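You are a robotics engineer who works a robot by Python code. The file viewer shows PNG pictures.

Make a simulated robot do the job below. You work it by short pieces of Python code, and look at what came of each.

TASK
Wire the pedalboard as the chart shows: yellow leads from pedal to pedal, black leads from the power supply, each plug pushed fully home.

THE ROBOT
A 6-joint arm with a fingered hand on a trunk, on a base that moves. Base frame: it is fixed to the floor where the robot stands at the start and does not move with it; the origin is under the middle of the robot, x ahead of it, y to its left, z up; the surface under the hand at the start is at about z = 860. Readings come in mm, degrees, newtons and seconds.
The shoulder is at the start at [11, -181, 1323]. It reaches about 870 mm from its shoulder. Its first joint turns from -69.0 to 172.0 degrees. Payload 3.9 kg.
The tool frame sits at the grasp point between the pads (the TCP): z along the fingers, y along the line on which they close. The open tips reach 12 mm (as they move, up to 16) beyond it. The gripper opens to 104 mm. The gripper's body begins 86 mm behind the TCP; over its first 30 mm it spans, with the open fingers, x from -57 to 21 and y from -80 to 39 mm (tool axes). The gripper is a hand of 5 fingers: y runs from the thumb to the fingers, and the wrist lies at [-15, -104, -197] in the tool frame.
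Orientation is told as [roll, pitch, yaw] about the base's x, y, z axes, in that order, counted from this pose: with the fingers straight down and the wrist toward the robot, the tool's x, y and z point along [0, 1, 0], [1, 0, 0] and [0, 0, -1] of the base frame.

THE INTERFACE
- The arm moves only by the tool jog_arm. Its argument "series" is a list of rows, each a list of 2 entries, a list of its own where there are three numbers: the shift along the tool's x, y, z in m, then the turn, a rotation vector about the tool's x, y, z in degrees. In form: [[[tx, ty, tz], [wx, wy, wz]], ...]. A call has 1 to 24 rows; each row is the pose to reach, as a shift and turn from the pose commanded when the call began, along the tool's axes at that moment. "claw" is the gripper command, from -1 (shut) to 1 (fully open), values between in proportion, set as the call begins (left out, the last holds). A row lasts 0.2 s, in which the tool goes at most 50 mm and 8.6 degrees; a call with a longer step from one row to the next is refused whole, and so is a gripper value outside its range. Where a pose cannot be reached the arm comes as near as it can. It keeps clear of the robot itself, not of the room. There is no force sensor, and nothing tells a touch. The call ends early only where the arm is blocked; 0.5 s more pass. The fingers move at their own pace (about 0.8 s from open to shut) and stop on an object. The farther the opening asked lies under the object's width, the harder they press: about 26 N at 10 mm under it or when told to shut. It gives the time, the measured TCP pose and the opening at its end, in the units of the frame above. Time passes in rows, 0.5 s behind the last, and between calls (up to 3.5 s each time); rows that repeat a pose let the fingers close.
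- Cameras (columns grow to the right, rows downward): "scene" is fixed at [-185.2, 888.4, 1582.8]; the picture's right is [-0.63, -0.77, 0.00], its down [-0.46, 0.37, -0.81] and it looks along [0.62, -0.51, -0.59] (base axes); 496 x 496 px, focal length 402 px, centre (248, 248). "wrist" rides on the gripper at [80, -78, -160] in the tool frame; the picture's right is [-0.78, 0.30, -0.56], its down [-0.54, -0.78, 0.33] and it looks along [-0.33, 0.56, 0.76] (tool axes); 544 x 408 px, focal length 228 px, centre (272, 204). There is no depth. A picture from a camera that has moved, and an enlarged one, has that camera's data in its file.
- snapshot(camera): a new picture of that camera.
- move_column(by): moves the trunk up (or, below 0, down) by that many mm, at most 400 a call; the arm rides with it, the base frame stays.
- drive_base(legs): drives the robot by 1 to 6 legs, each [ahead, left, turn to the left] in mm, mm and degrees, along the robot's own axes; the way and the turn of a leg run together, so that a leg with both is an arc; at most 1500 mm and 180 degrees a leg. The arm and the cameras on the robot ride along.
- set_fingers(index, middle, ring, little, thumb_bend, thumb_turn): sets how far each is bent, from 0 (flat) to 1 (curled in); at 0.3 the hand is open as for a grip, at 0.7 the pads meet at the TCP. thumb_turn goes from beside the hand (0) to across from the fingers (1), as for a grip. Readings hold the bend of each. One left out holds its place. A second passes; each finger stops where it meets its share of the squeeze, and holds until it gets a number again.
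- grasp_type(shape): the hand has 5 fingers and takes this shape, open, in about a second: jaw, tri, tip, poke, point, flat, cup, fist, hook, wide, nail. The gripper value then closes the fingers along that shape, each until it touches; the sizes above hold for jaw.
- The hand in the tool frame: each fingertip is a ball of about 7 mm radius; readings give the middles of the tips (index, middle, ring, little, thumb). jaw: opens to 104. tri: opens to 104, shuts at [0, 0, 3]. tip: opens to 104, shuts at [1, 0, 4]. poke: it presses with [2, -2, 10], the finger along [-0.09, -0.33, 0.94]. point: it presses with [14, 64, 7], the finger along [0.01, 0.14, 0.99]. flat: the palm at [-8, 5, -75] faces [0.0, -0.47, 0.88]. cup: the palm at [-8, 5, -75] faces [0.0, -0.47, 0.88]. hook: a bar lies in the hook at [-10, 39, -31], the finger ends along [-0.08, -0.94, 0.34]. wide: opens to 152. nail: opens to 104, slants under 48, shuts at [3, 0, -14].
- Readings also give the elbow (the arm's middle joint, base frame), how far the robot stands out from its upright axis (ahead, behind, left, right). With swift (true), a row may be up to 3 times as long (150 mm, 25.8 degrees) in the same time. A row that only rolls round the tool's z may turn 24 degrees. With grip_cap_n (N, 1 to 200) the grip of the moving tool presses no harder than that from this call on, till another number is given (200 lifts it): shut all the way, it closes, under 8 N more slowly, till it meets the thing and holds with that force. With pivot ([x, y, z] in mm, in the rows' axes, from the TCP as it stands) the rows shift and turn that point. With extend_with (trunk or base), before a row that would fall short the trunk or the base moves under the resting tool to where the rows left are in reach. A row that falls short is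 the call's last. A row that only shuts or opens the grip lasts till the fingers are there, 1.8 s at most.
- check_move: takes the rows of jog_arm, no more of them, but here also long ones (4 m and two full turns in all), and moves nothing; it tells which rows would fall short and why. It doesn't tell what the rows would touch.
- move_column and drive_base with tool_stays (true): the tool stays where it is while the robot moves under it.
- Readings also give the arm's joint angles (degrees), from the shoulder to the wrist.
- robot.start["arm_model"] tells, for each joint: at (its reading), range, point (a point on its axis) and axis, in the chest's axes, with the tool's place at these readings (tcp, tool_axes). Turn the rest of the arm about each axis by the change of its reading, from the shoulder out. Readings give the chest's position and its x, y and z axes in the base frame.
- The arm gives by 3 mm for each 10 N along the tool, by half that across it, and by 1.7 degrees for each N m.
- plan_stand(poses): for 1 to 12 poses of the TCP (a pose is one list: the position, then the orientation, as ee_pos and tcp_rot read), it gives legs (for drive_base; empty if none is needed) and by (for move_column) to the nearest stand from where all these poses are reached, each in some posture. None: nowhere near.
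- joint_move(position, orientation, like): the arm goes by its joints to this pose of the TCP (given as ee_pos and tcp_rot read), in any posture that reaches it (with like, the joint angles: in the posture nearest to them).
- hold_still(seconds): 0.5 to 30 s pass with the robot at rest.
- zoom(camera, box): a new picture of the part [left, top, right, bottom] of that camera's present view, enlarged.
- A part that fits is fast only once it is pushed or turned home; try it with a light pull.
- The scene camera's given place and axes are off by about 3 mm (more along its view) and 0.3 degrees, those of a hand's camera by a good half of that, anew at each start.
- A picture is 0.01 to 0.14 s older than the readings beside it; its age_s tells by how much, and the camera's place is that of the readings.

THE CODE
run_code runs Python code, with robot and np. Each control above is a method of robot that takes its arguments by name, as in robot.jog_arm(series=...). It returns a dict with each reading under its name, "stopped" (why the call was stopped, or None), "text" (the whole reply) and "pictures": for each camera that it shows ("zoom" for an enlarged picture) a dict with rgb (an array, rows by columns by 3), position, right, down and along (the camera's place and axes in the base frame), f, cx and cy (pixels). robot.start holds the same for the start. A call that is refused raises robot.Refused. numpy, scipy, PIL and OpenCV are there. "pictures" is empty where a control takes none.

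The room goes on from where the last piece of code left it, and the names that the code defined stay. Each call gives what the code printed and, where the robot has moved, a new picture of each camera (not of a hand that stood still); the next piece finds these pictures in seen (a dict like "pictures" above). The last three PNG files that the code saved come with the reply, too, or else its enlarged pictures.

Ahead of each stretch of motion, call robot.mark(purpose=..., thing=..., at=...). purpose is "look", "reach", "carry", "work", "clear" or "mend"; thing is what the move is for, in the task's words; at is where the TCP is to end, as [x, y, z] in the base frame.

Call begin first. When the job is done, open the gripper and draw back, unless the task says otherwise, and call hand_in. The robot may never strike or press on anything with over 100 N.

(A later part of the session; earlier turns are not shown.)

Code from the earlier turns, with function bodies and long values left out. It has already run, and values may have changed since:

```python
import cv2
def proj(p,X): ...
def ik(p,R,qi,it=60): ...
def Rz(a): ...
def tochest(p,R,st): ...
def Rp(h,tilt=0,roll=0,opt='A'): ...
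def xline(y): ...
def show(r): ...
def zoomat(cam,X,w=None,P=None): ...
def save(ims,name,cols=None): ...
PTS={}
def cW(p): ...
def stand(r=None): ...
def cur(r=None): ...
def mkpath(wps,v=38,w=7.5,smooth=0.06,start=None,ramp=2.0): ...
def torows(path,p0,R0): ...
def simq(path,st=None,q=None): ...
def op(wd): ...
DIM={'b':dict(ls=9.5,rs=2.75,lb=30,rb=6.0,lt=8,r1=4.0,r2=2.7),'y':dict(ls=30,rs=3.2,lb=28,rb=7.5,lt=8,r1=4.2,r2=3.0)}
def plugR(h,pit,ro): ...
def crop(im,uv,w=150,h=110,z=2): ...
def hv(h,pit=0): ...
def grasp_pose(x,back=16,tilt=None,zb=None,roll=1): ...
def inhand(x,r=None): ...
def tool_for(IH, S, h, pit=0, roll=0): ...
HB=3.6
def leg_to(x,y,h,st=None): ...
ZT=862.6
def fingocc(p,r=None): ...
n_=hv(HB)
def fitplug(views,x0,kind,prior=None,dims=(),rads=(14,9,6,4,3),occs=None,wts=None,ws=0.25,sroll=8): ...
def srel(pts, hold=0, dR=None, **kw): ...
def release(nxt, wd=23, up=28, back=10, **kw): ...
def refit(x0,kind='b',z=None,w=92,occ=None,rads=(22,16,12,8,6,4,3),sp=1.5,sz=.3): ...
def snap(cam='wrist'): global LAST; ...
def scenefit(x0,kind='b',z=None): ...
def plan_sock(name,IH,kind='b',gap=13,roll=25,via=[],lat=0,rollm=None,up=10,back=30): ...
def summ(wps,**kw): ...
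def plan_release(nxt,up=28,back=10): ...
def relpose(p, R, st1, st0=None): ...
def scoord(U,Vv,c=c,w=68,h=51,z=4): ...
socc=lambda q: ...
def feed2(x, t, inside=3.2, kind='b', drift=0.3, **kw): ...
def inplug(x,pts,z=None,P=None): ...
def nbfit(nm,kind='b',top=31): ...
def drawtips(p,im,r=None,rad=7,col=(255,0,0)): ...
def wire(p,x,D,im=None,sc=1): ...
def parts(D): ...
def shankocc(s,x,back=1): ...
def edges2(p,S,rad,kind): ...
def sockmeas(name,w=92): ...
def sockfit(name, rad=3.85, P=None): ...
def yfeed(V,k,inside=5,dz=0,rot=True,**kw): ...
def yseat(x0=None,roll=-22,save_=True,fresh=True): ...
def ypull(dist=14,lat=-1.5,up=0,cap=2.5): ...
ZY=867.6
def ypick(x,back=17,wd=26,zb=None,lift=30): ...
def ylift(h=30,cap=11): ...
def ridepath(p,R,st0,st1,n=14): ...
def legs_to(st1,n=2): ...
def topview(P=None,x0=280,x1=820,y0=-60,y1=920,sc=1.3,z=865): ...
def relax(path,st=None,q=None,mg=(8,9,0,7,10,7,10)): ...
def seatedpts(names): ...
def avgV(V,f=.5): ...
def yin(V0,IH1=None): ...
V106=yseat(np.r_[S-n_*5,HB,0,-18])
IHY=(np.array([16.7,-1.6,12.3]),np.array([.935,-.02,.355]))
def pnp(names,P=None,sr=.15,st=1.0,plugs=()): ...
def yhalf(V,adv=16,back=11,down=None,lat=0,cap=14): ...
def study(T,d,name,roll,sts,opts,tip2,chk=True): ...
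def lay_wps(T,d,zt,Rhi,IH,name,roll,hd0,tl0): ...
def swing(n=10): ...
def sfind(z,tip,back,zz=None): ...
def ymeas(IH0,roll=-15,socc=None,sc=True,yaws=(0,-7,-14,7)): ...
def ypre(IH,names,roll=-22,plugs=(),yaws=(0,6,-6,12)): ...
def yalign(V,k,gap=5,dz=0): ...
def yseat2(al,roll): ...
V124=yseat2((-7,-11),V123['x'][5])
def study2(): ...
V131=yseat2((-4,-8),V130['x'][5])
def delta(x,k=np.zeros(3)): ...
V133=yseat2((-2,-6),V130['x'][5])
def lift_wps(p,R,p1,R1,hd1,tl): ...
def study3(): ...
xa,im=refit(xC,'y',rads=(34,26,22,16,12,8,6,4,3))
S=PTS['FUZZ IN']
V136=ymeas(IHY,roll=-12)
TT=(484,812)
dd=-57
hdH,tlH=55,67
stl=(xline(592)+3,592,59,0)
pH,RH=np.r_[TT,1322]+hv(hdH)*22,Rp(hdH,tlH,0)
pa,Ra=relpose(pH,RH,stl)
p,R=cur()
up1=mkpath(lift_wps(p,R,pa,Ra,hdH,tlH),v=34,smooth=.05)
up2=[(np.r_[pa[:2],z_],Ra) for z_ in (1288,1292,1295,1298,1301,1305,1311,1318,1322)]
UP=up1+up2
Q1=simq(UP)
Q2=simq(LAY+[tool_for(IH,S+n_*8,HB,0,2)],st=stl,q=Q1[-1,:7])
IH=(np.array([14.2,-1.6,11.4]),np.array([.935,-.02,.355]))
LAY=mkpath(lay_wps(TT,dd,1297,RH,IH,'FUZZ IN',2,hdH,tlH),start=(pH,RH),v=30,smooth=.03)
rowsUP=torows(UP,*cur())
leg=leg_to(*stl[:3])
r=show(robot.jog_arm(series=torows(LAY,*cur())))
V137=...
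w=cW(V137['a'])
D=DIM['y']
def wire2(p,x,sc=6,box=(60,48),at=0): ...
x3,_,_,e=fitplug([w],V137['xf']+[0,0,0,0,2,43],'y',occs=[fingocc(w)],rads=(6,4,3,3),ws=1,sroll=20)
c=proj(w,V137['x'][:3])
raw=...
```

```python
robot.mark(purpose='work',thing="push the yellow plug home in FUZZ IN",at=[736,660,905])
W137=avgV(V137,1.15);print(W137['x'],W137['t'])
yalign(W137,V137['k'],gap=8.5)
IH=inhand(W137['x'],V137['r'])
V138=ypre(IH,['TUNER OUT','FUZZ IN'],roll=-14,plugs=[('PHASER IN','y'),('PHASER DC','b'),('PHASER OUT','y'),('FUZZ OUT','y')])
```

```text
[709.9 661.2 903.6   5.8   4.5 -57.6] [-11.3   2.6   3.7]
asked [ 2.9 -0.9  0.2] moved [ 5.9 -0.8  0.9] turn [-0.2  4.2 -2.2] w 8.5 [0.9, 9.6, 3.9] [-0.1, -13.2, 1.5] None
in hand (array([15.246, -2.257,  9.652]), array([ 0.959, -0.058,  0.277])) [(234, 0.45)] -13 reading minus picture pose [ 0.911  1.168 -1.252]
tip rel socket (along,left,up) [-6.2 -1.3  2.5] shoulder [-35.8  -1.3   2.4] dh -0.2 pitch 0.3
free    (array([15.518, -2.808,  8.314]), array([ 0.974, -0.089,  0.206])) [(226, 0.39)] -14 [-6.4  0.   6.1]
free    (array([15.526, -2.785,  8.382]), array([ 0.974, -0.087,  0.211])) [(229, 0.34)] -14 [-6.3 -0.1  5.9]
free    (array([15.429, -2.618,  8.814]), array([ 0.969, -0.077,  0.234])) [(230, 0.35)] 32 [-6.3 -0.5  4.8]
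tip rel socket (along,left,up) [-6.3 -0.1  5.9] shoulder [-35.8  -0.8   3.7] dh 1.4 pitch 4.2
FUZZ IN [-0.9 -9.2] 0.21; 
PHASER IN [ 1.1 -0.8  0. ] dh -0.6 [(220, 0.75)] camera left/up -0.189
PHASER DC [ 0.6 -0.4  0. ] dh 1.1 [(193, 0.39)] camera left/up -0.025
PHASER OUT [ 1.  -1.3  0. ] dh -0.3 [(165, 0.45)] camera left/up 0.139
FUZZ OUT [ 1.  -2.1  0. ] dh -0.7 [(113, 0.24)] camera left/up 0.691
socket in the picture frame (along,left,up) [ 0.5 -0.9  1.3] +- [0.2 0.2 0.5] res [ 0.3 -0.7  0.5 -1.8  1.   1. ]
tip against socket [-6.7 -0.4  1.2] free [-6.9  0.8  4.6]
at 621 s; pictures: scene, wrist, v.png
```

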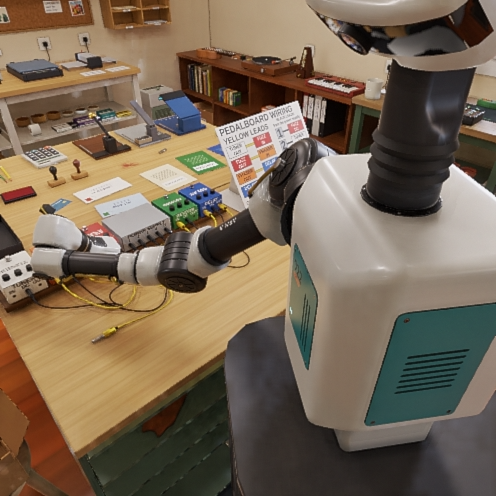

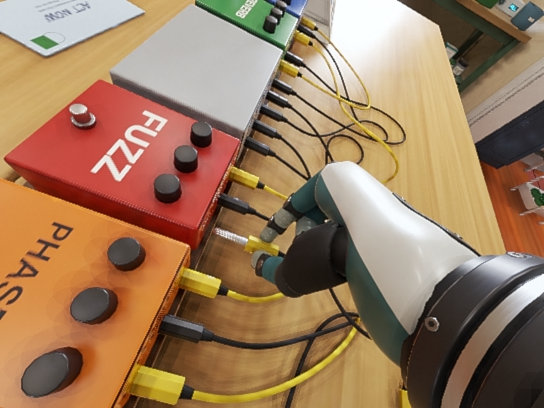

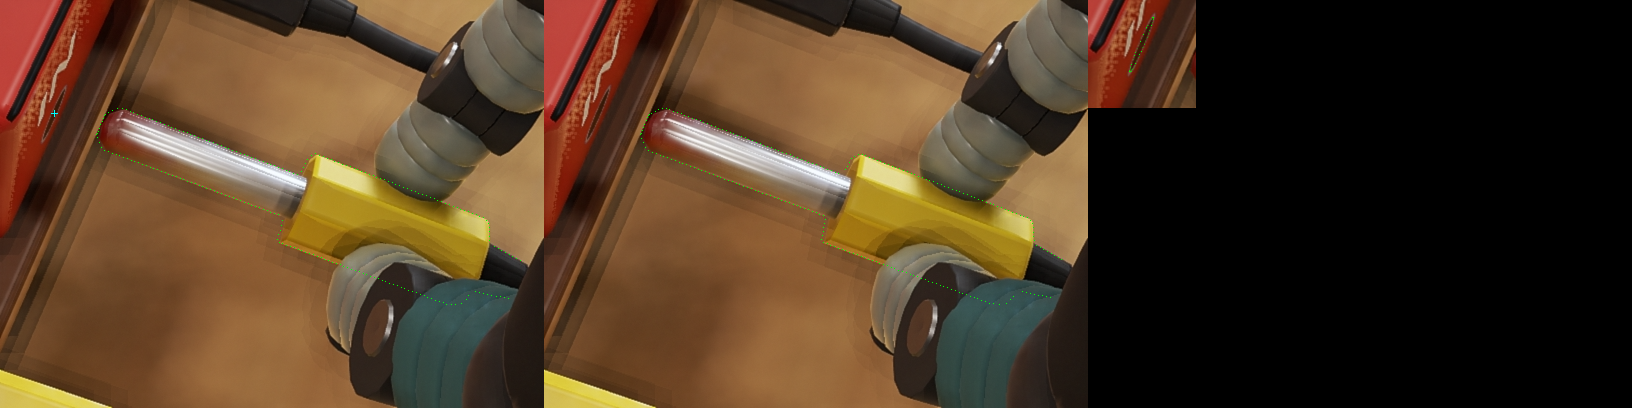

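```python
def rect(V,x=None,sc=60,al=(-4,3),la=(-8.5,8.5)):
    w=cW(V['a']);x=V['x'] if x is None else x;ax=hv(x[3],x[4]);v=w['position']-x[:3];dist=np.linalg.norm(v);v/=dist
    l=np.cross(v,ax);l/=np.linalg.norm(l);a=np.cross(l,v)
    A,Lg=np.meshgrid(np.arange(al[1],al[0],-1/sc),np.arange(la[0],la[1],1/sc))
    uv=proj(w,x[:3]+A.reshape(-1,1)*a+Lg.reshape(-1,1)*l).reshape(*A.shape,2).astype(np.float32)-.5
    im=cv2.remap(w['rgb'],uv[...,0],uv[...,1],cv2.INTER_CUBIC)
    ang=np.degrees(np.arcsin(v@ax));cv2.putText(im,f'{ang:.1f}',(5,25),0,.8,(255,255,255),2)
    for t in range(al[0],al[1]+1): cv2.line(im,(int((al[1]-t)*sc),im.shape[0]-14),(int((al[1]-t)*sc),im.shape[0]),(255,255,255),1)
    return im
save([rect(V,sc=42) for V in (V136,V131,V124,V133,V106,V138)],'v.png')
```

```text
at 621 s; pictures: v.png
```

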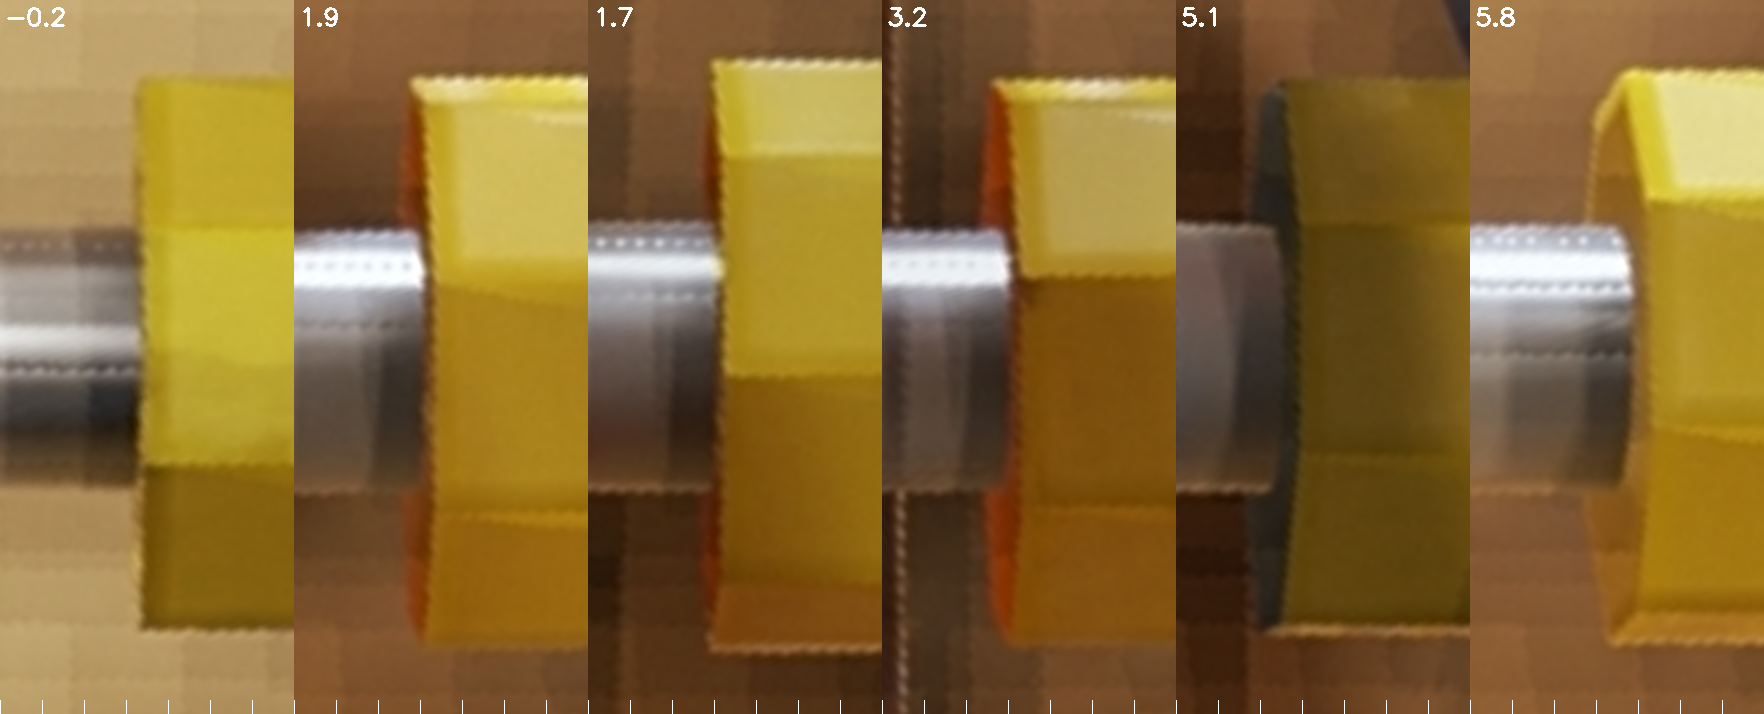

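```python
srel([(1.2,.05,-1.2),(3.2,.1,-2.2),(5.5,.1,-2.2),(7.5,.1,-2.2),(9.8,.1,-2.0),(12,.1,-1.8)])
V139=yin(V138)
```

```text
asked [12.   0.1 -1.8] moved [11.4  0.9 -4.2] turn [-0.2 -0.  -0. ] w 8.5 [0.9, 9.6, 3.9] [-0.1, -13.2, 1.5] None
in hand (array([14.909, -2.249,  9.648]), array([ 0.959, -0.057,  0.277])) was (array([15.246, -2.257,  9.652]), array([ 0.959, -0.058,  0.277])) [(187, 0.76)]
tip rel socket (along,left,up) [ 5.3 -0.7 -1.1] shoulder [-24.3  -0.6  -1.3] dh -0.2 pitch 0.3
at 623 s; pictures: scene, wrist, v.png
```

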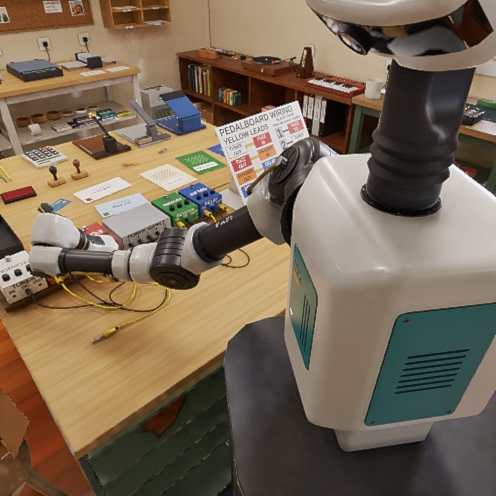

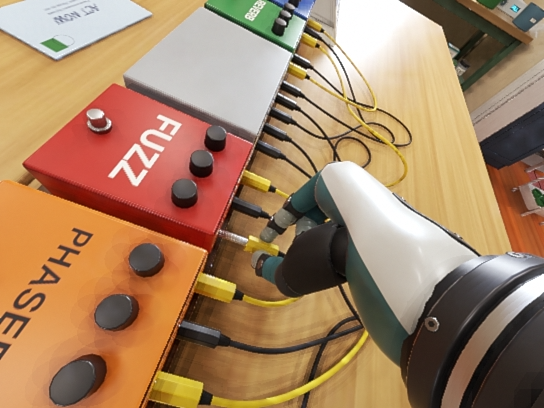

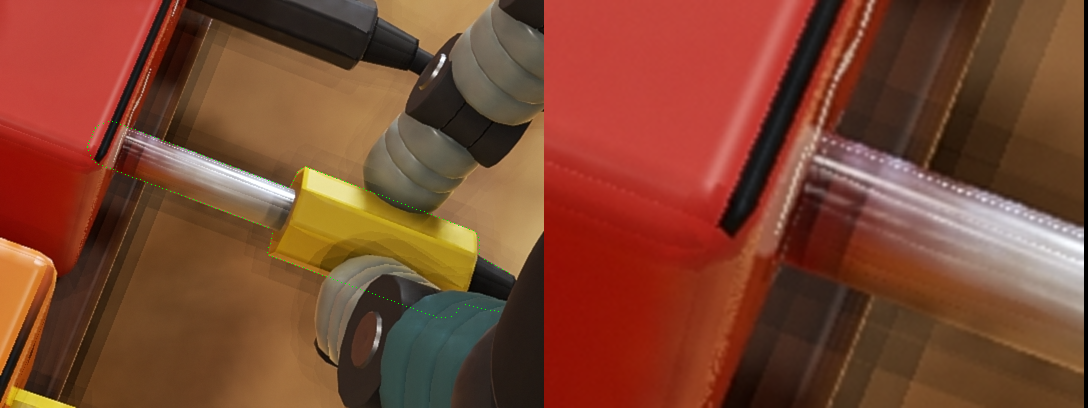

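```python
def yhalf(V,adv=16,back=11,down=None,lat=0,cap=14,up0=0.3):
    ih=inhand(V['x'],V['r']);d=(ih[0][2]-(ih[0][0]-1)*ih[1][2]/ih[1][0]-3.3)*ih[1][0];down=d+.5+up0 if down is None else down;print('tips above the middle line by',round(d,1))
    yaw=-np.degrees(ih[1][1])-1.5;yaw=yaw if abs(yaw)>2.5 else 0
    srel([(adv*s,.2*s,up0*min(1,3*s)) for s in (.12,.34,.56,.76,.9,1)],claw=-1,grip_cap_n=cap)
    srel([(-back*.3,0,0),(-back*.6,lat*.4,-down*.3),(-back*.85,lat*.8,-down*.7),(-back,lat,-down)],dR=[0,0,yaw],claw=op(17),grip_cap_n=25)
    srel([(0,0,0)],claw=-1,grip_cap_n=25)
    W=yseat2([V['sh'][0]+a for a in (adv-9,adv-6,adv-3)],V['x'][5]);print('now',(Rz(HB).T@(W['x'][:3]-S)).round(1),delta(W['x']));return W
V140=yhalf(V139,adv=14,back=8.5,cap=11,up0=.4)
```

```text
tips above the middle line by 2.2
asked [14.   0.2  0.4] moved [13.1  2.5  2.2] turn [-0.   0.1 -0.1] w 9.0 [0.8, 9.8, 3.5] [0.3, -11.0, 2.8] None
asked [-8.5  0.  -3.1] moved [-7.7 -0.2 -4.9] turn [-0.  -0.1  0.1] w 16.8 [1.3, 13.1, 5.0] [-0.1, -14.7, 2.5] None
asked [0 0 0] moved [-0.1 -0.3 -0.1] turn [0. 0. 0.] w 11.1 [1.2, 10.2, 4.5] [0.5, -13.0, 1.7] None
shoulder [-19.9   0.1  -0. ] dh -0.8 edge -0.3 shoulder-edge -19.63 [(167, 0.64)] in hand [16.  -2.3  5.8]
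shoulder [-19.9   0.1  -0. ] dh -0.8 edge -0.25 shoulder-edge -19.67 [(168, 0.59)] in hand [16.  -2.3  5.8]
shoulder [-20.    0.1  -0. ] dh -0.9 edge -0.25 shoulder-edge -19.73 [(165, 0.65)] in hand [16.  -2.3  5.8]
now [-19.9   0.1  -0. ] -1.8
at 627 s; pictures: scene, wrist, v.png
```

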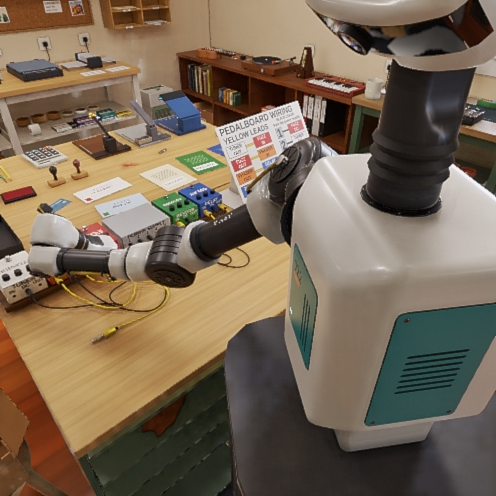

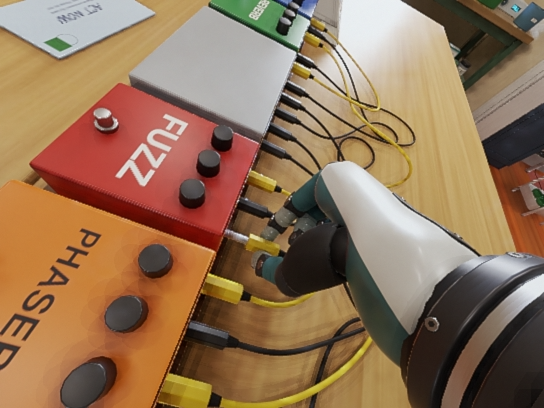

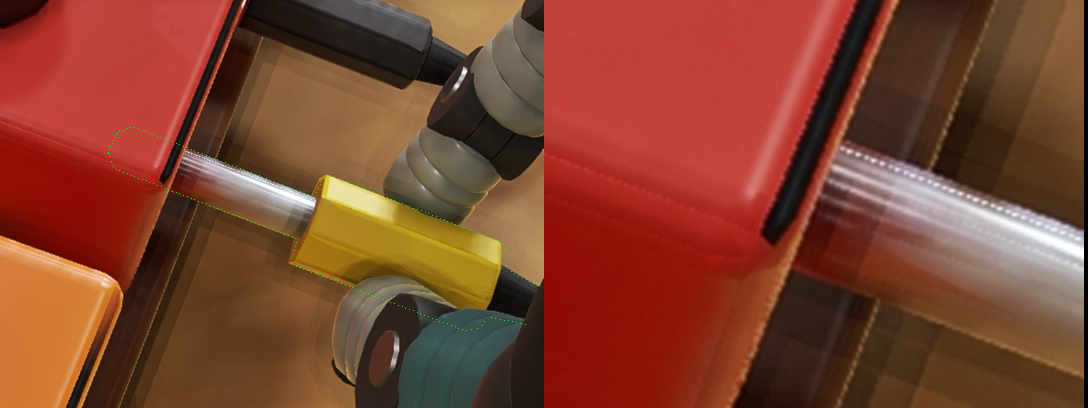

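```python
srel([(1.5,0,.3),(4,.1,.6),(7.5,.2,.7),(11,.3,.8),(14.5,.4,.8),(17.5,.5,.9),(20,.6,.9)],claw=-1,grip_cap_n=25)
V141=yseat2((-7,-11),V140['x'][5]);print(delta(V141['x']),LAST['joint angles'])
```

```text
asked [20.   0.6  0.9] moved [15.4  1.3  1.9] turn [-0.1  0.5 -0.2] w 7.8 [0.3, 12.0, 3.4] [-4.7, -11.1, 2.3] None
shoulder [-9.7 -0.5 -0. ] dh -0.1 edge 2.35 shoulder-edge -12.08 [(87, 0.92)] in hand [10.8 -0.5  5.5]
shoulder [-8.7 -1.1 -0. ] dh -7.8 edge 2.35 shoulder-edge -11.02 [(67, 1.08)] in hand [11.9 -0.   5.8]
-0.5 [46.5, 26.3, 0.0, 28.6, -18.5, -90.4, 135.0]
at 629 s; pictures: scene, wrist, v.png
```

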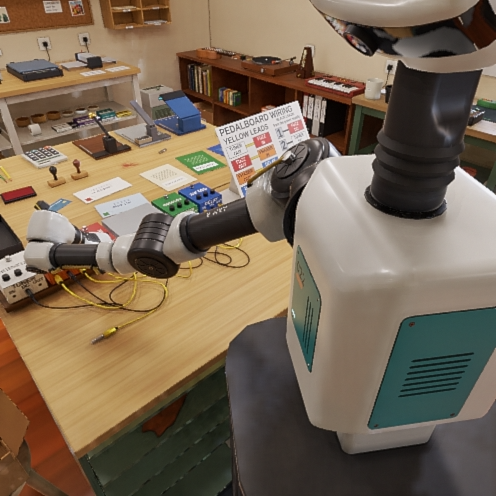

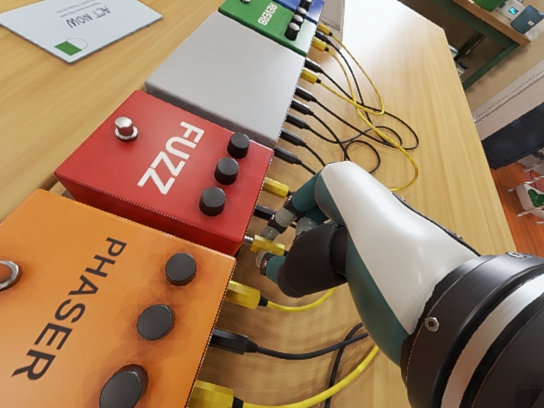

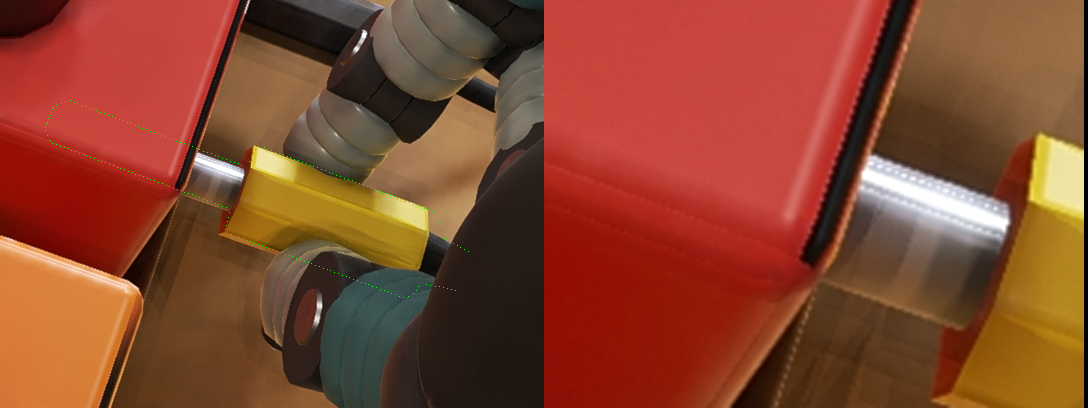

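```python
p,R=cur()
for dist in (14,19,24):
    print(dist,simq([(p+n_*dist*s,R) for s in (.25,.5,.75,1)])[-1].round(1),robot.check_move(series=[[(R.T@n_*dist*s/1000).tolist(),[0,0,0]] for s in (.25,.5,.75,1)])['text'].split('\n')[0][:160])
print(LAST['trunk travel left (down, up)'])
```

```text
14 [ 50.6  26.3   0.   21.4 -20.2 -86.7 135.1   0. ] every row is in reach
19 [ 56.   26.2   0.   11.4 -22.6 -81.7 136.5   0. ] would fall short: row 4 (row 4: joint 3 at its end (1 is at the shoulder); short by 7.0 mm and 0.0 degrees; the last pose is in reach with the trunk moved by -1
24 [ 55.7  26.3   0.   12.2 -22.3 -81.7 135.9   7.5] would fall short: row 3, 4 (row 3: joint 3 at its end (1 is at the shoulder); short by 6.0 mm and 0.0 degrees; the last pose is in reach with the trunk moved by
[-425.0, 32.0]
at 629 s; pictures: scene, wrist
```

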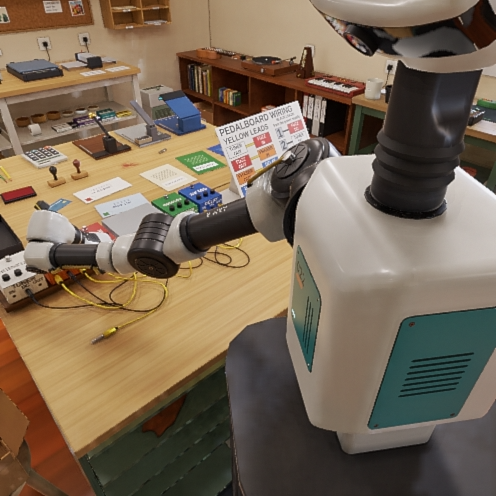

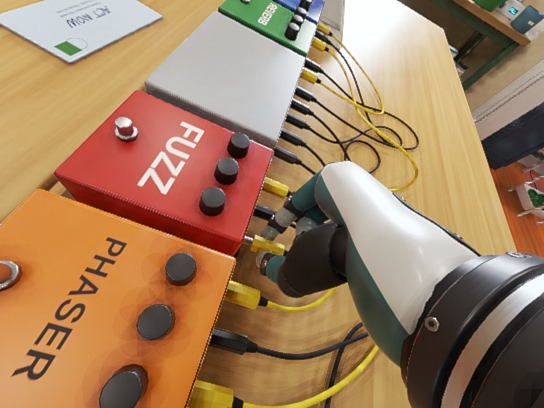

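```python
srel([(13.3*(i+1)/6,.5*(i+1)/6,-.3*(i+1)/6) for i in range(6)],hold=1,dR=[0,-4,0],claw=-1,grip_cap_n=26)
V142=yseat2((1.5,-2),V140['x'][5]);print(LAST['joint angles'])
```

```text
asked [13.3  0.5 -0.3] moved [11.2  0.9  0.5] turn [-0.1 -3.7 -0.1] w 8.4 [0.3, 12.0, 3.4] [-6.2, -11.3, 1.2] None
shoulder [ 2.2 -4.1  0. ] dh -16.8 edge 3.0 shoulder-edge -0.84 [(26, 0.99)] in hand [9.6 3.1 4.5]
shoulder [ 2.2 -4.2  0. ] dh -16.9 edge 3.0 shoulder-edge -0.82 [(25, 1.2)] in hand [9.6 3.2 4.5]
[48.0, 26.1, 0.0, 24.8, -21.2, -85.8, 138.2]
at 630 s; pictures: scene, wrist, v.png
```

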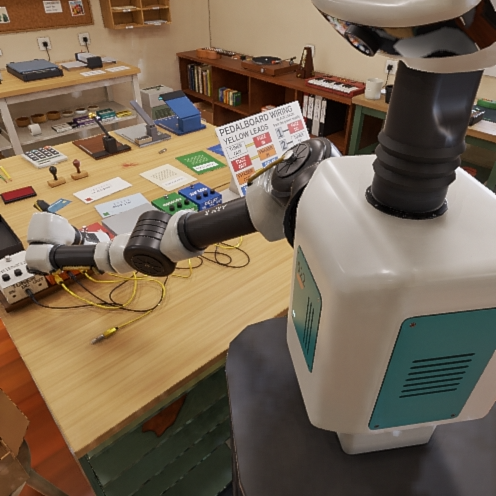

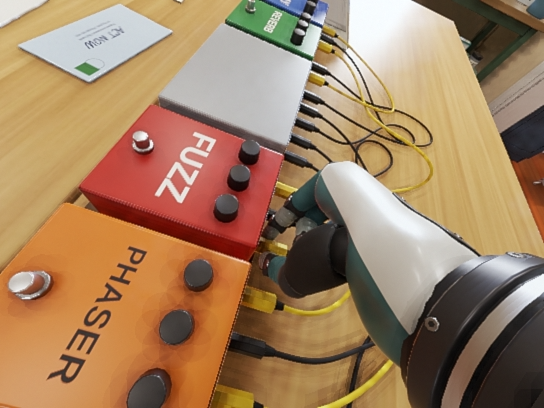

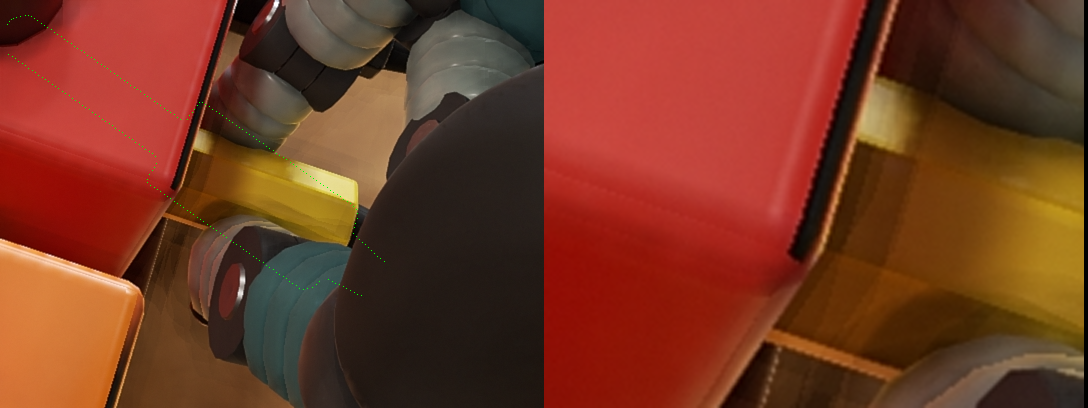

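```python
robot.mark(purpose='work',thing="light pull on the yellow plug in FUZZ IN",at=[730,660,904])
ypull(19,-1.2,up=-.4)
V143=yseat2((1,),V140['x'][5])
o,ims=seatedpts([('PHASER IN','y'),('PHASER OUT','y'),('FUZZ OUT','y')])
snap('scene');z1=zoomat('scene',(105,335),60)
save([V143['im'],crop(V143['a']['rgb'],proj(cW(V143['a']),S),90,68,3),ims[1],z1],'v.png',2)
```

```text
asked [-19.   -1.2  -0.4] moved [-13.4  -1.4   1.1] turn [ 0.1 -0.8  0.3] w 9.8 [0.3, 12.0, 3.4] [-1.2, -14.5, 2.7] None
shoulder [ 2.1 -0.8  0. ] dh -0.8 edge 1.35 shoulder-edge 0.75 [(92, 0.21)] in hand [20.4 -2.4  8.8]
PHASER IN [ 2.1 -0.7 -0. ] dh -0.5 [(102, 0.3)] camera left/up -0.191
PHASER OUT [ 2.  -0.8 -0. ] dh -0.3 [(121, 0.19)] camera left/up 0.145
FUZZ OUT [ 2.  -0.5 -0. ] dh -0.5 [(86, 0.16)] camera left/up 0.709
at 632 s; pictures: scene, wrist, v.png
```

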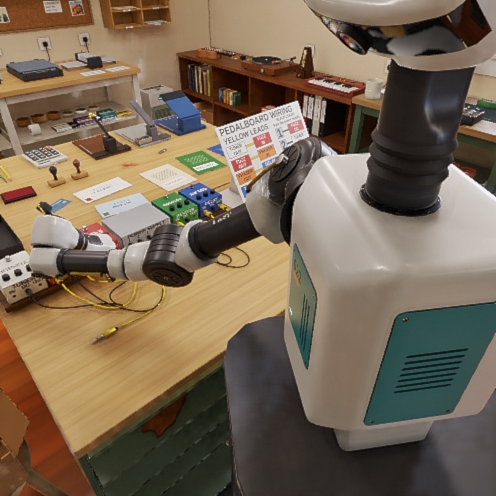

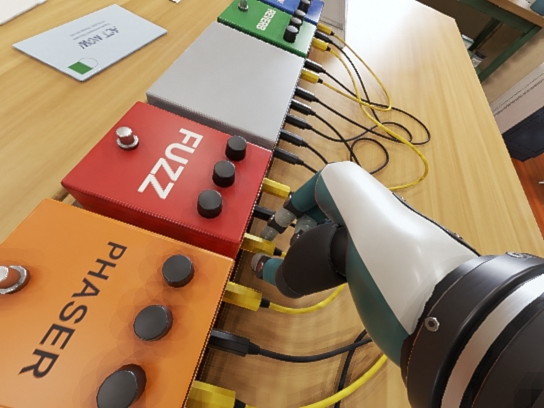

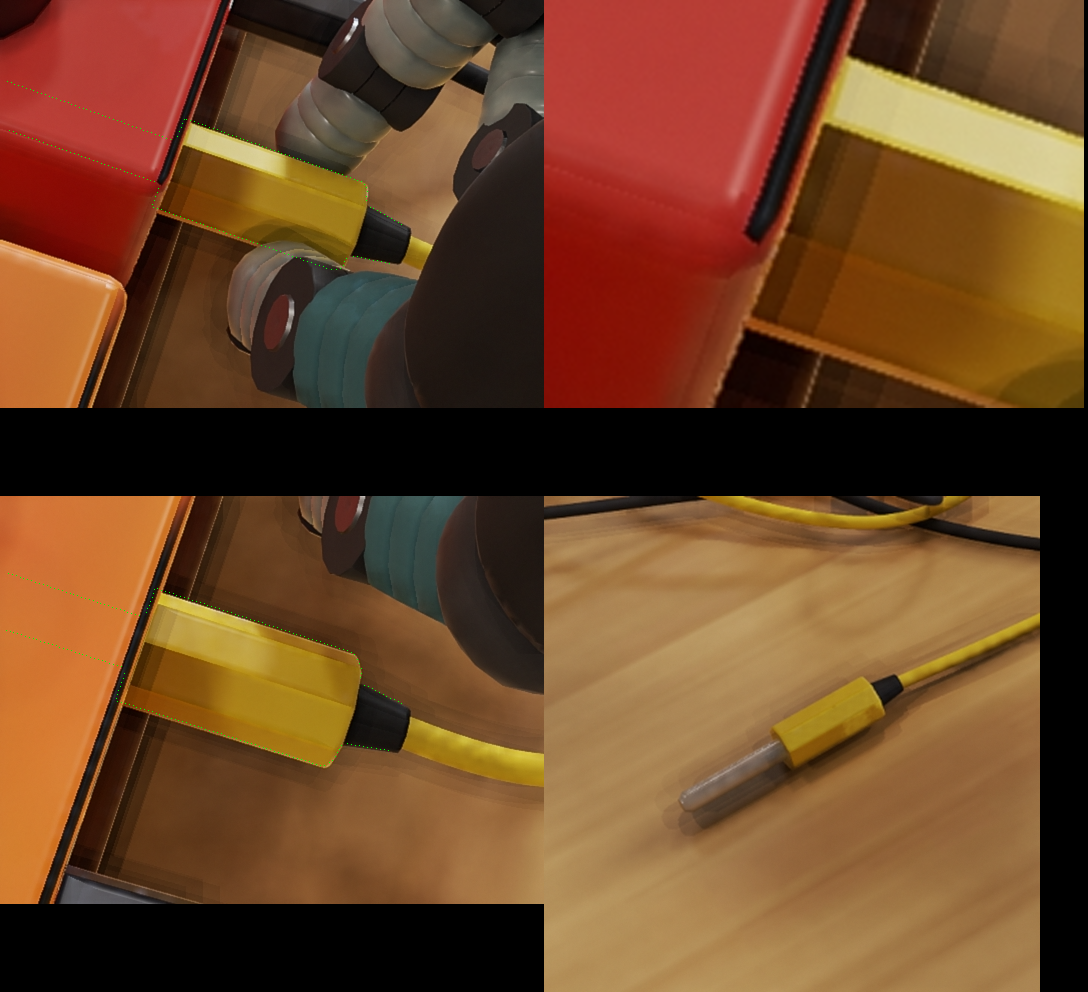

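```python
import inspect
print(cur()); print(stand())
```

```text
(array([730.7, 659.1, 903.4]), array([[ 0.9,  0. ,  0.3],
       [-0. , -1. ,  0. ],
       [ 0.3, -0. , -0.9]]))
(-20.0, 593.6, 58.7, 0.0)
at 632 s; pictures: none, as the robot has not moved
```

```python
snap('scene')
x0=sfind(z1,(137,307),(357,185));print(x0)
xs,im=scenefit(x0,'y',z=ZY)
zz=zoomat('scene',np.array([600,730,865.]),170,seen['scene'])
save([im,zz],'a.png')
pg,Rg=grasp_pose(xs*[1,1,1,1,0,0],18,22,ZT+6,0); ph=pg-Rg[:,2]*18+[0,0,25]
p,R=cur()
pm=p*.6+ph*.4+[0,20,0]; pm[2]=960
from scipy.spatial.transform import Rotation as Ro, Slerp
def sl(Ra,Rb,t): return Slerp([0,1],Ro.from_matrix([Ra,Rb]))(t).as_matrix()
Rm=sl(R,Rg,.35)
Q=summ(plan_release([(pm,Rm),(ph,Rg)]));print(Q[-1],ph,LAST['joints'] if 'joints' in LAST else LAST.keys())
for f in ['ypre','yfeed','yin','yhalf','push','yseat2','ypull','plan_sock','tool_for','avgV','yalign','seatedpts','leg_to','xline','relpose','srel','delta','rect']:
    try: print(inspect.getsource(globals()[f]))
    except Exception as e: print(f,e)
```

```text
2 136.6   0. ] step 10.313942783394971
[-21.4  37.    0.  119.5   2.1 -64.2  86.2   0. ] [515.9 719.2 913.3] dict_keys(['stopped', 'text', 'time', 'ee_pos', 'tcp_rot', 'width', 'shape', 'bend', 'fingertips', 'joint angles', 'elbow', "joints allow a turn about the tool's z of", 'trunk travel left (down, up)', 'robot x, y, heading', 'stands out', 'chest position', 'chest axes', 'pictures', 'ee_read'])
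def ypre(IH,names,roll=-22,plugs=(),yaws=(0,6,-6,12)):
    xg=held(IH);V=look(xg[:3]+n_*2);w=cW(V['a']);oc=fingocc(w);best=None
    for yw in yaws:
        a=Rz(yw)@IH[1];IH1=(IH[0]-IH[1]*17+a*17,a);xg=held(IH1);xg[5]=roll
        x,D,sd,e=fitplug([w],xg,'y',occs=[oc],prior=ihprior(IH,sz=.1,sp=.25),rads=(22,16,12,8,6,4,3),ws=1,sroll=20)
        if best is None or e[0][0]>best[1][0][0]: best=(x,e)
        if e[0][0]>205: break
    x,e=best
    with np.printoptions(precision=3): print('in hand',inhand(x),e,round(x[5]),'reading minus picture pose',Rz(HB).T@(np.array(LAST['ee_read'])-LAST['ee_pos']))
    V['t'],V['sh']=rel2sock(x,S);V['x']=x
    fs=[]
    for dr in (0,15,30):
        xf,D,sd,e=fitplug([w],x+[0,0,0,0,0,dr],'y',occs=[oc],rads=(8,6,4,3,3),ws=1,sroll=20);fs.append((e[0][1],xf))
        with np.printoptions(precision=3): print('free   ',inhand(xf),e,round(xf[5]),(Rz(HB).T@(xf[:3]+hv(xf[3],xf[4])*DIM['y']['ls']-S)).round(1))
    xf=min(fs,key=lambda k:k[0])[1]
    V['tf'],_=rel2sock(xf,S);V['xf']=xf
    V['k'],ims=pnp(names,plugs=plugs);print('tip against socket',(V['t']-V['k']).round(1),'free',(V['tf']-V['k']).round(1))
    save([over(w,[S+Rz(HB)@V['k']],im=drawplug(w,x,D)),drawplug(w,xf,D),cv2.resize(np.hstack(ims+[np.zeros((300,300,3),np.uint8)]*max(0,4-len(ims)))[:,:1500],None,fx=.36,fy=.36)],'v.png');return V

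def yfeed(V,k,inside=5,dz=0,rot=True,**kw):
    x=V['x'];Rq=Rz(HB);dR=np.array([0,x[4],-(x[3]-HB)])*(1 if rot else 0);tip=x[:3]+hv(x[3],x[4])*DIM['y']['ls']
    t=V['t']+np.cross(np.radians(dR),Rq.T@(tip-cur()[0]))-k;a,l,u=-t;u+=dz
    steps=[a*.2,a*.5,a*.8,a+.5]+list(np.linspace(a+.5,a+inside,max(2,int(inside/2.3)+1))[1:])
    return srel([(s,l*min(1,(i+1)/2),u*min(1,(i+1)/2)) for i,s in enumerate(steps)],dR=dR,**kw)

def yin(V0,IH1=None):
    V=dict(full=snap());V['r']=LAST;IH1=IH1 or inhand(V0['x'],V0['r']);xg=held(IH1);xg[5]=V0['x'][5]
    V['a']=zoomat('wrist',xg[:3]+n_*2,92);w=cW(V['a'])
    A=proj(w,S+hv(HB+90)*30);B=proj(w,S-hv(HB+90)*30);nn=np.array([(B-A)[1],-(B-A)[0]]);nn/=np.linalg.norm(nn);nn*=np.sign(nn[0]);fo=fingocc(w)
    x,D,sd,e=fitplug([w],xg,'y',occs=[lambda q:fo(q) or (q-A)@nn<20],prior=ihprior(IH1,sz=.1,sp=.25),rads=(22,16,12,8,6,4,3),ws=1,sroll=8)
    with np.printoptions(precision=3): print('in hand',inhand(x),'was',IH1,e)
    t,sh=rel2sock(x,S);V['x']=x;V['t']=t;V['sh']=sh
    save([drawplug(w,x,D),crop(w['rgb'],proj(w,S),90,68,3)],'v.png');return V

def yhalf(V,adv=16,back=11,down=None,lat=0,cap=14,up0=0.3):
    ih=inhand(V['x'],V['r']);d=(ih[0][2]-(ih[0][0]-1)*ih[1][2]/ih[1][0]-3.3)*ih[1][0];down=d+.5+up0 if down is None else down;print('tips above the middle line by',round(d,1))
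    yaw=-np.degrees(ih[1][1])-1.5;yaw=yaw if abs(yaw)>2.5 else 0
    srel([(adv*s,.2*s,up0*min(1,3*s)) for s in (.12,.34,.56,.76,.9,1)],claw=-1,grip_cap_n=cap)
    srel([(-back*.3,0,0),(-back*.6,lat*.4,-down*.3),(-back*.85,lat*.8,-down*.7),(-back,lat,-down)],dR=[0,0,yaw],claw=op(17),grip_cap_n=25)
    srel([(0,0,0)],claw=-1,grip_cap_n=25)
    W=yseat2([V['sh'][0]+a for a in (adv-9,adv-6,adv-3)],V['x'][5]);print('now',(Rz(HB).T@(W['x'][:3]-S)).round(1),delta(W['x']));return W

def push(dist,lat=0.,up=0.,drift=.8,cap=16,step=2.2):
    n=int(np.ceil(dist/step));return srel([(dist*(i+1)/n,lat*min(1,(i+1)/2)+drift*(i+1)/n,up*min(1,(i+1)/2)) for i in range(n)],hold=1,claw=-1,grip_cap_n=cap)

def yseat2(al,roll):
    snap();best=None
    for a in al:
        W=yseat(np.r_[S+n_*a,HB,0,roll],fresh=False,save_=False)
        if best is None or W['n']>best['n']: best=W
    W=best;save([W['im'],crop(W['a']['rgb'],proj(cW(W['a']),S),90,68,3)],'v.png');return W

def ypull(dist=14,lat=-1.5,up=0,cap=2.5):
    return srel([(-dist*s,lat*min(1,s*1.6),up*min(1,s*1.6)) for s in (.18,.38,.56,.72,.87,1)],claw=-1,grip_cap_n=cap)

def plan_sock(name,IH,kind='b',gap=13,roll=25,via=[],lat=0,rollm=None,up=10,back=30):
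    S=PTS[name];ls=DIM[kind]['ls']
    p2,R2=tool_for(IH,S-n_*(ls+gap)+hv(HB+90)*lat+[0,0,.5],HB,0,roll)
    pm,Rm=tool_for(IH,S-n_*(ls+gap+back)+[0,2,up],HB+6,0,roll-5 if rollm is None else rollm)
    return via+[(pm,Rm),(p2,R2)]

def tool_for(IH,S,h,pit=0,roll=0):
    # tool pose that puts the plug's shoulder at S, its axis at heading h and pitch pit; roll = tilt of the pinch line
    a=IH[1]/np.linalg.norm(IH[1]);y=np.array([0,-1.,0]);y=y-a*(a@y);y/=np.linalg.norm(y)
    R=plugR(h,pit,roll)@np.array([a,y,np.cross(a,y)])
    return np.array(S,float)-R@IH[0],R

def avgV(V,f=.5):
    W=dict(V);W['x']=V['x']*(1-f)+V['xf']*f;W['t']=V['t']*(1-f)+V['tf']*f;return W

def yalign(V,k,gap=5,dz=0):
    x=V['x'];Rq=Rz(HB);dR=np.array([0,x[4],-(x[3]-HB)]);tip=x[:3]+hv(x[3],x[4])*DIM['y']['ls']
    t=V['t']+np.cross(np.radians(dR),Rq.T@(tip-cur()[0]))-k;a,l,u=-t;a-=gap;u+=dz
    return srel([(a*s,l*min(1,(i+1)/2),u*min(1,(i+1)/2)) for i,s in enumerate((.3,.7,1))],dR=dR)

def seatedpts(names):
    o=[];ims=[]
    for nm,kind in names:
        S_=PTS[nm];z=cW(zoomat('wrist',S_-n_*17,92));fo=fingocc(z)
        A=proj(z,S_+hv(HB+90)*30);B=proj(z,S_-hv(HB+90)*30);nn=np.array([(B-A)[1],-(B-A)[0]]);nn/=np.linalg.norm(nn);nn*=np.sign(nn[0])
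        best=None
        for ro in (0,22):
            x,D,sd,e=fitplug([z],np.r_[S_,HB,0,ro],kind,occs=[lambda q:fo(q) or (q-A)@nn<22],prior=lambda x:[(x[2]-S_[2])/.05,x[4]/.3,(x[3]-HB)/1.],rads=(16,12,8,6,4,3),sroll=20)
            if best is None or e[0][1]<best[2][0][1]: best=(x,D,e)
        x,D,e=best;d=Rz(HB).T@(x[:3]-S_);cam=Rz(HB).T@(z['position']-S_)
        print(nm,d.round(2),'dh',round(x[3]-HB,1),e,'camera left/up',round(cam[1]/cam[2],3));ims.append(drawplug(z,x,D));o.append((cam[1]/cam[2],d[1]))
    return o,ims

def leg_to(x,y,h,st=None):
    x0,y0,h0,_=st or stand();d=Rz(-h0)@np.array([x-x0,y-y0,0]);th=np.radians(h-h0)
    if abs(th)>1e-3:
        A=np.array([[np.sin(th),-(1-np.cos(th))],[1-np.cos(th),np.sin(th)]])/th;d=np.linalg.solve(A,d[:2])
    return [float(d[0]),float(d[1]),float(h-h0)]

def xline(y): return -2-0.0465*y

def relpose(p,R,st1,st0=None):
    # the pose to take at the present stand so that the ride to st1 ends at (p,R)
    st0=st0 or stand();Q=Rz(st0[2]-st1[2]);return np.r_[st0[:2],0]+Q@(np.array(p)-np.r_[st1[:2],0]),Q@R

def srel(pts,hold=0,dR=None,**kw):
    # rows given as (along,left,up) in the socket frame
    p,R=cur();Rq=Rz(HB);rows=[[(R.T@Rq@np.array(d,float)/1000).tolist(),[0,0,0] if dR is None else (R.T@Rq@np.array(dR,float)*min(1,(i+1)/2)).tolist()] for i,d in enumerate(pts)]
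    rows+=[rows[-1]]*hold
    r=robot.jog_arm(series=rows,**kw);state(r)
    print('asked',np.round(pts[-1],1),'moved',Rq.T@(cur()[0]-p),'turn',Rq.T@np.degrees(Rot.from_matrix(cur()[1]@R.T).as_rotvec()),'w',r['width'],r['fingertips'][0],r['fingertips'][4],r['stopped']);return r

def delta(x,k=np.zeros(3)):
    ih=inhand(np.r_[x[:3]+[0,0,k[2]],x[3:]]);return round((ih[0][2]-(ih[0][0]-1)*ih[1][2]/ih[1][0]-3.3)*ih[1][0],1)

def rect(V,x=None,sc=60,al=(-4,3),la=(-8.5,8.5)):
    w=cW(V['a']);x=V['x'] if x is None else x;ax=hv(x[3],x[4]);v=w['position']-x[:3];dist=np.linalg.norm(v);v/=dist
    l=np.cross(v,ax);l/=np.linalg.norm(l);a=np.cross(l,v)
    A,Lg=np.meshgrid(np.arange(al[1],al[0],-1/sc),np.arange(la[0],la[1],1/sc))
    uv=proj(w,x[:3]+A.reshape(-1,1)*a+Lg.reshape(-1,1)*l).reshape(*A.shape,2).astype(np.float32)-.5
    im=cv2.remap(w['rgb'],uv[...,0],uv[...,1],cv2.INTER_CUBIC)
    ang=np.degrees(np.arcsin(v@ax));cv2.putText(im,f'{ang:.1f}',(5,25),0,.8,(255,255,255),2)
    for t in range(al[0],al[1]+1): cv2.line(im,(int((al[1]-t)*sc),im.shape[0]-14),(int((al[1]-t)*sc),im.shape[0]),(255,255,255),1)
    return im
at 632 s; pictures: a.png
```

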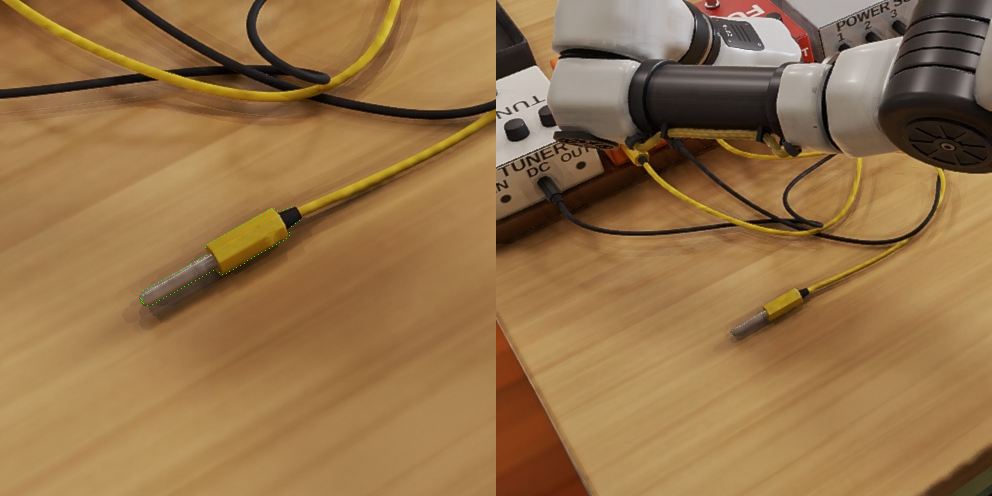

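```python
print(xs,pg,ph,pm)
Q=summ(plan_release([(pm,Rm),(ph,Rg)]));print(Q[::2])
```

```text
[513.2 745.3 867.6  94.    0.1  -2. ] [515.4 725.9 871.6] [515.9 719.2 913.3] [644.8 703.1 960. ]
17 min [ -21.4   26.4    0.    45.2  -17.4 -104.    86.2    0. ] max [ 36.8  37.    0.  119.5   2.1 -64.2 136.6   0. ] step 10.313942783394971
[[  36.8   26.4    0.    45.2  -17.4  -95.4  136.6    0. ]
 [  27.5   26.9    0.    65.7  -15.7 -103.4  130.6    0. ]
 [  20.    26.5    0.    80.6  -15.5 -103.7  121.7    0. ]
 [  13.3   26.4    0.    92.4  -14.5 -101.2  113.3    0. ]
 [   4.9   27.5    0.   102.   -11.6  -95.6  106.8    0. ]
 [  -3.5   29.5    0.   109.4   -8.   -88.   101.2    0. ]
 [ -11.3   32.2    0.   114.8   -4.1  -79.1   95.7    0. ]
 [ -18.4   35.4    0.   118.4   -0.1  -69.2   89.7    0. ]
 [ -21.4   37.     0.   119.5    2.1  -64.2   86.2    0. ]]
at 632 s; pictures: none, as the robot has not moved
```

```python
robot.mark(purpose='reach',thing='free plug of the yellow lead for TUNER OUT',at=pg.round().tolist())
release([(pm,Rm),(ph,Rg)],wd=19)
snap();snap('scene')
xa,im=refit(xs,'y',rads=(34,26,22,16,12,8,6,4,3))
save([im],'a.png')
```

```text
t 637.4 stopped None pos [514.7, 720.7, 912.2] rot [22.2, 0.3, 4.1] w 19.9 q [-20.2, 36.3, 0.0, 118.5, 2.0, -64.2, 85.4] base [-20.1, 593.6, 58.7] trunk [-425.0, 32.0]
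plug [513.1 745.7 867.6  93.8  -0.  -11.7] moved [-0.1  0.5  0.  -0.3] [(209, 0.23)]
at 637 s; pictures: scene, wrist, a.png
```

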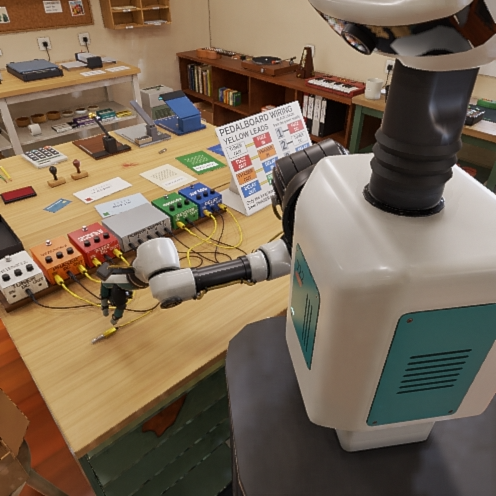

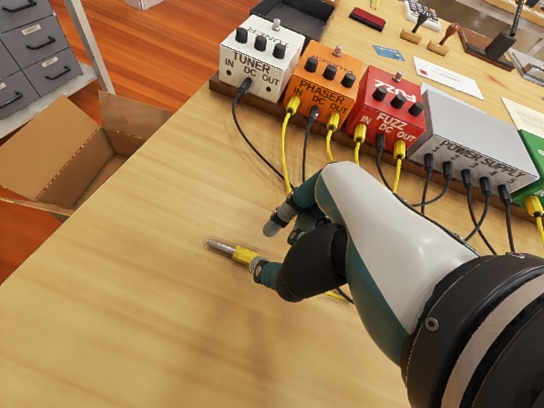

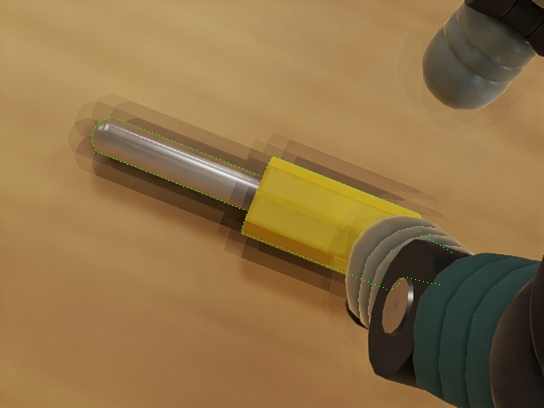

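```python
S=PTS['TUNER OUT'];print(S,IHY,HB)
for y in (593.6,680,720,750,775,790):
    st1=(xline(y)+4,y,59.5,0) if y>600 else stand()
    wps=plan_sock('TUNER OUT',IHY,'y',gap=10,lat=-.3,roll=4,up=12,rollm=4,back=22)
    pe,Re=tool_for(IHY,S+n_*8,HB,0,4)
    q=np.array([20,30,0,70,-15,-100,130.])
    for p_,R_ in wps+[(pe,Re)]:
        for k in range(4): q,e=ik(*tochest(p_,R_,st1),q)
        print(y,p_.round(),q.round(),round(e*200,2))
print([ (j['range']) for j in robot.start['arm_model']['joints']] if 'joints' in robot.start['arm_model'] else robot.start['arm_model'].keys())
```

```text
[741.6 808.  902.1] (array([16.7, -1.6, 12.3]), array([ 0.9, -0. ,  0.4])) 3.6
593.6 [661. 801. 920.] [ 43.  12.   0.  44. -28. -97. 138.] 0.0
593.6 [682. 802. 908.] [ 56.  13.   0.  17. -29. -87. 147.] 0.02
593.6 [730. 806. 908.] [ 53.  15.   0.  25. -26. -88. 141.] 31.36
680 [661. 801. 920.] [  28.   22.    0.   65.  -18. -103.  133.] 0.0
680 [682. 802. 908.] [ 36.  22.   0.  51. -19. -99. 139.] 0.0
680 [730. 806. 908.] [ 51.  23.   0.  23. -23. -85. 140.] 0.01
720 [661. 801. 920.] [  22.   27.    0.   73.  -13. -105.  134.] 0.01
720 [682. 802. 908.] [  29.   26.    0.   60.  -14. -101.  138.] 0.0
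720 [730. 806. 908.] [ 41.  27.   0.  38. -18. -90. 136.] 0.01
750 [661. 801. 920.] [  17.   31.    0.   78.   -8. -106.  135.] 0.01
750 [682. 802. 908.] [  24.   30.    0.   65.  -10. -103.  138.] 0.04
750 [730. 806. 908.] [ 35.  30.   0.  46. -13. -92. 135.] 0.0
775 [661. 801. 920.] [  12.   35.    0.   82.   -3. -106.  137.] 0.0
775 [682. 802. 908.] [  19.   33.    0.   69.   -6. -103.  139.] 0.04
775 [730. 806. 908.] [ 31.  32.   0.  51. -10. -93. 135.] 0.0
790 [661. 801. 920.] [   9.   37.    0.   84.   -0. -106.  138.] 0.0
790 [682. 802. 908.] [  17.   35.    0.   72.   -3. -103.  139.] 0.0
790 [730. 806. 908.] [ 28.  34.   0.  54.  -8. -94. 135.] 0.0
dict_keys(['at', 'range', 'point', 'axis', 'slides', 'tcp', 'tool_axes'])
at 637 s; pictures: none, as the robot has not moved
```

```python
ypick(xa,back=18,wd=23)
pv,Rv=tool_for(IHY,S-n_*(DIM['y']['ls']+10),HB,0,4)
robot.mark(purpose='carry',thing='yellow lead plug to TUNER OUT',at=pv.round().tolist())
ylift()
V=ymeas(IHY,roll=-12)
```

```text
t 639.0 stopped None pos [516.6, 726.9, 873.2] rot [22.2, 0.2, 4.1] w 19.5 q [-17.5, 29.1, 0.0, 111.0, -1.6, -58.9, 80.5] base [-20.1, 593.6, 58.7] trunk [-425.0, 32.0]
tips [0.3, 19.1, 3.8] [0.0, -19.0, 3.5]
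tips at [array([-17.2, -21.3,   2.1]), array([-17.8,  16.8,   2.4])]
t 640.1 stopped None pos [516.7, 726.5, 873.2] rot [22.2, 0.3, 4.0] w 7.3 q [-17.5, 29.2, 0.0, 111.0, -1.5, -59.0, 80.6] base [-20.1, 593.6, 58.7] trunk [-425.0, 32.0]
tips [1.4, 11.8, 3.9] [0.5, -13.4, 3.3]
t 641.6 stopped None pos [515.4, 725.7, 902.9] rot [22.2, 0.3, 4.0] w 6.5 q [-18.2, 33.0, 0.0, 116.1, 0.9, -63.5, 82.6] base [-20.1, 593.6, 58.7] trunk [-425.0, 32.0]
[1.0, 11.2, 3.6] [0.0, -12.0, 2.5]
wrist+prior (array([16.292, -0.702, 12.301]), array([ 0.934, -0.025,  0.356])) [(236, 0.58)] -22
wrist free  (array([16.757, -1.055, 11.642]), array([0.91 , 0.004, 0.415])) [(234, 0.45)] -20
wrist free  (array([16.704, -0.975, 11.76 ]), array([0.912, 0.002, 0.41 ])) [(236, 0.58)] 23
stereo      (array([16.229, -0.544, 12.648]), array([ 0.94 , -0.032,  0.34 ])) [(237, 0.46), (117, 0.28)]
at 642 s; pictures: scene, wrist, v.png
```

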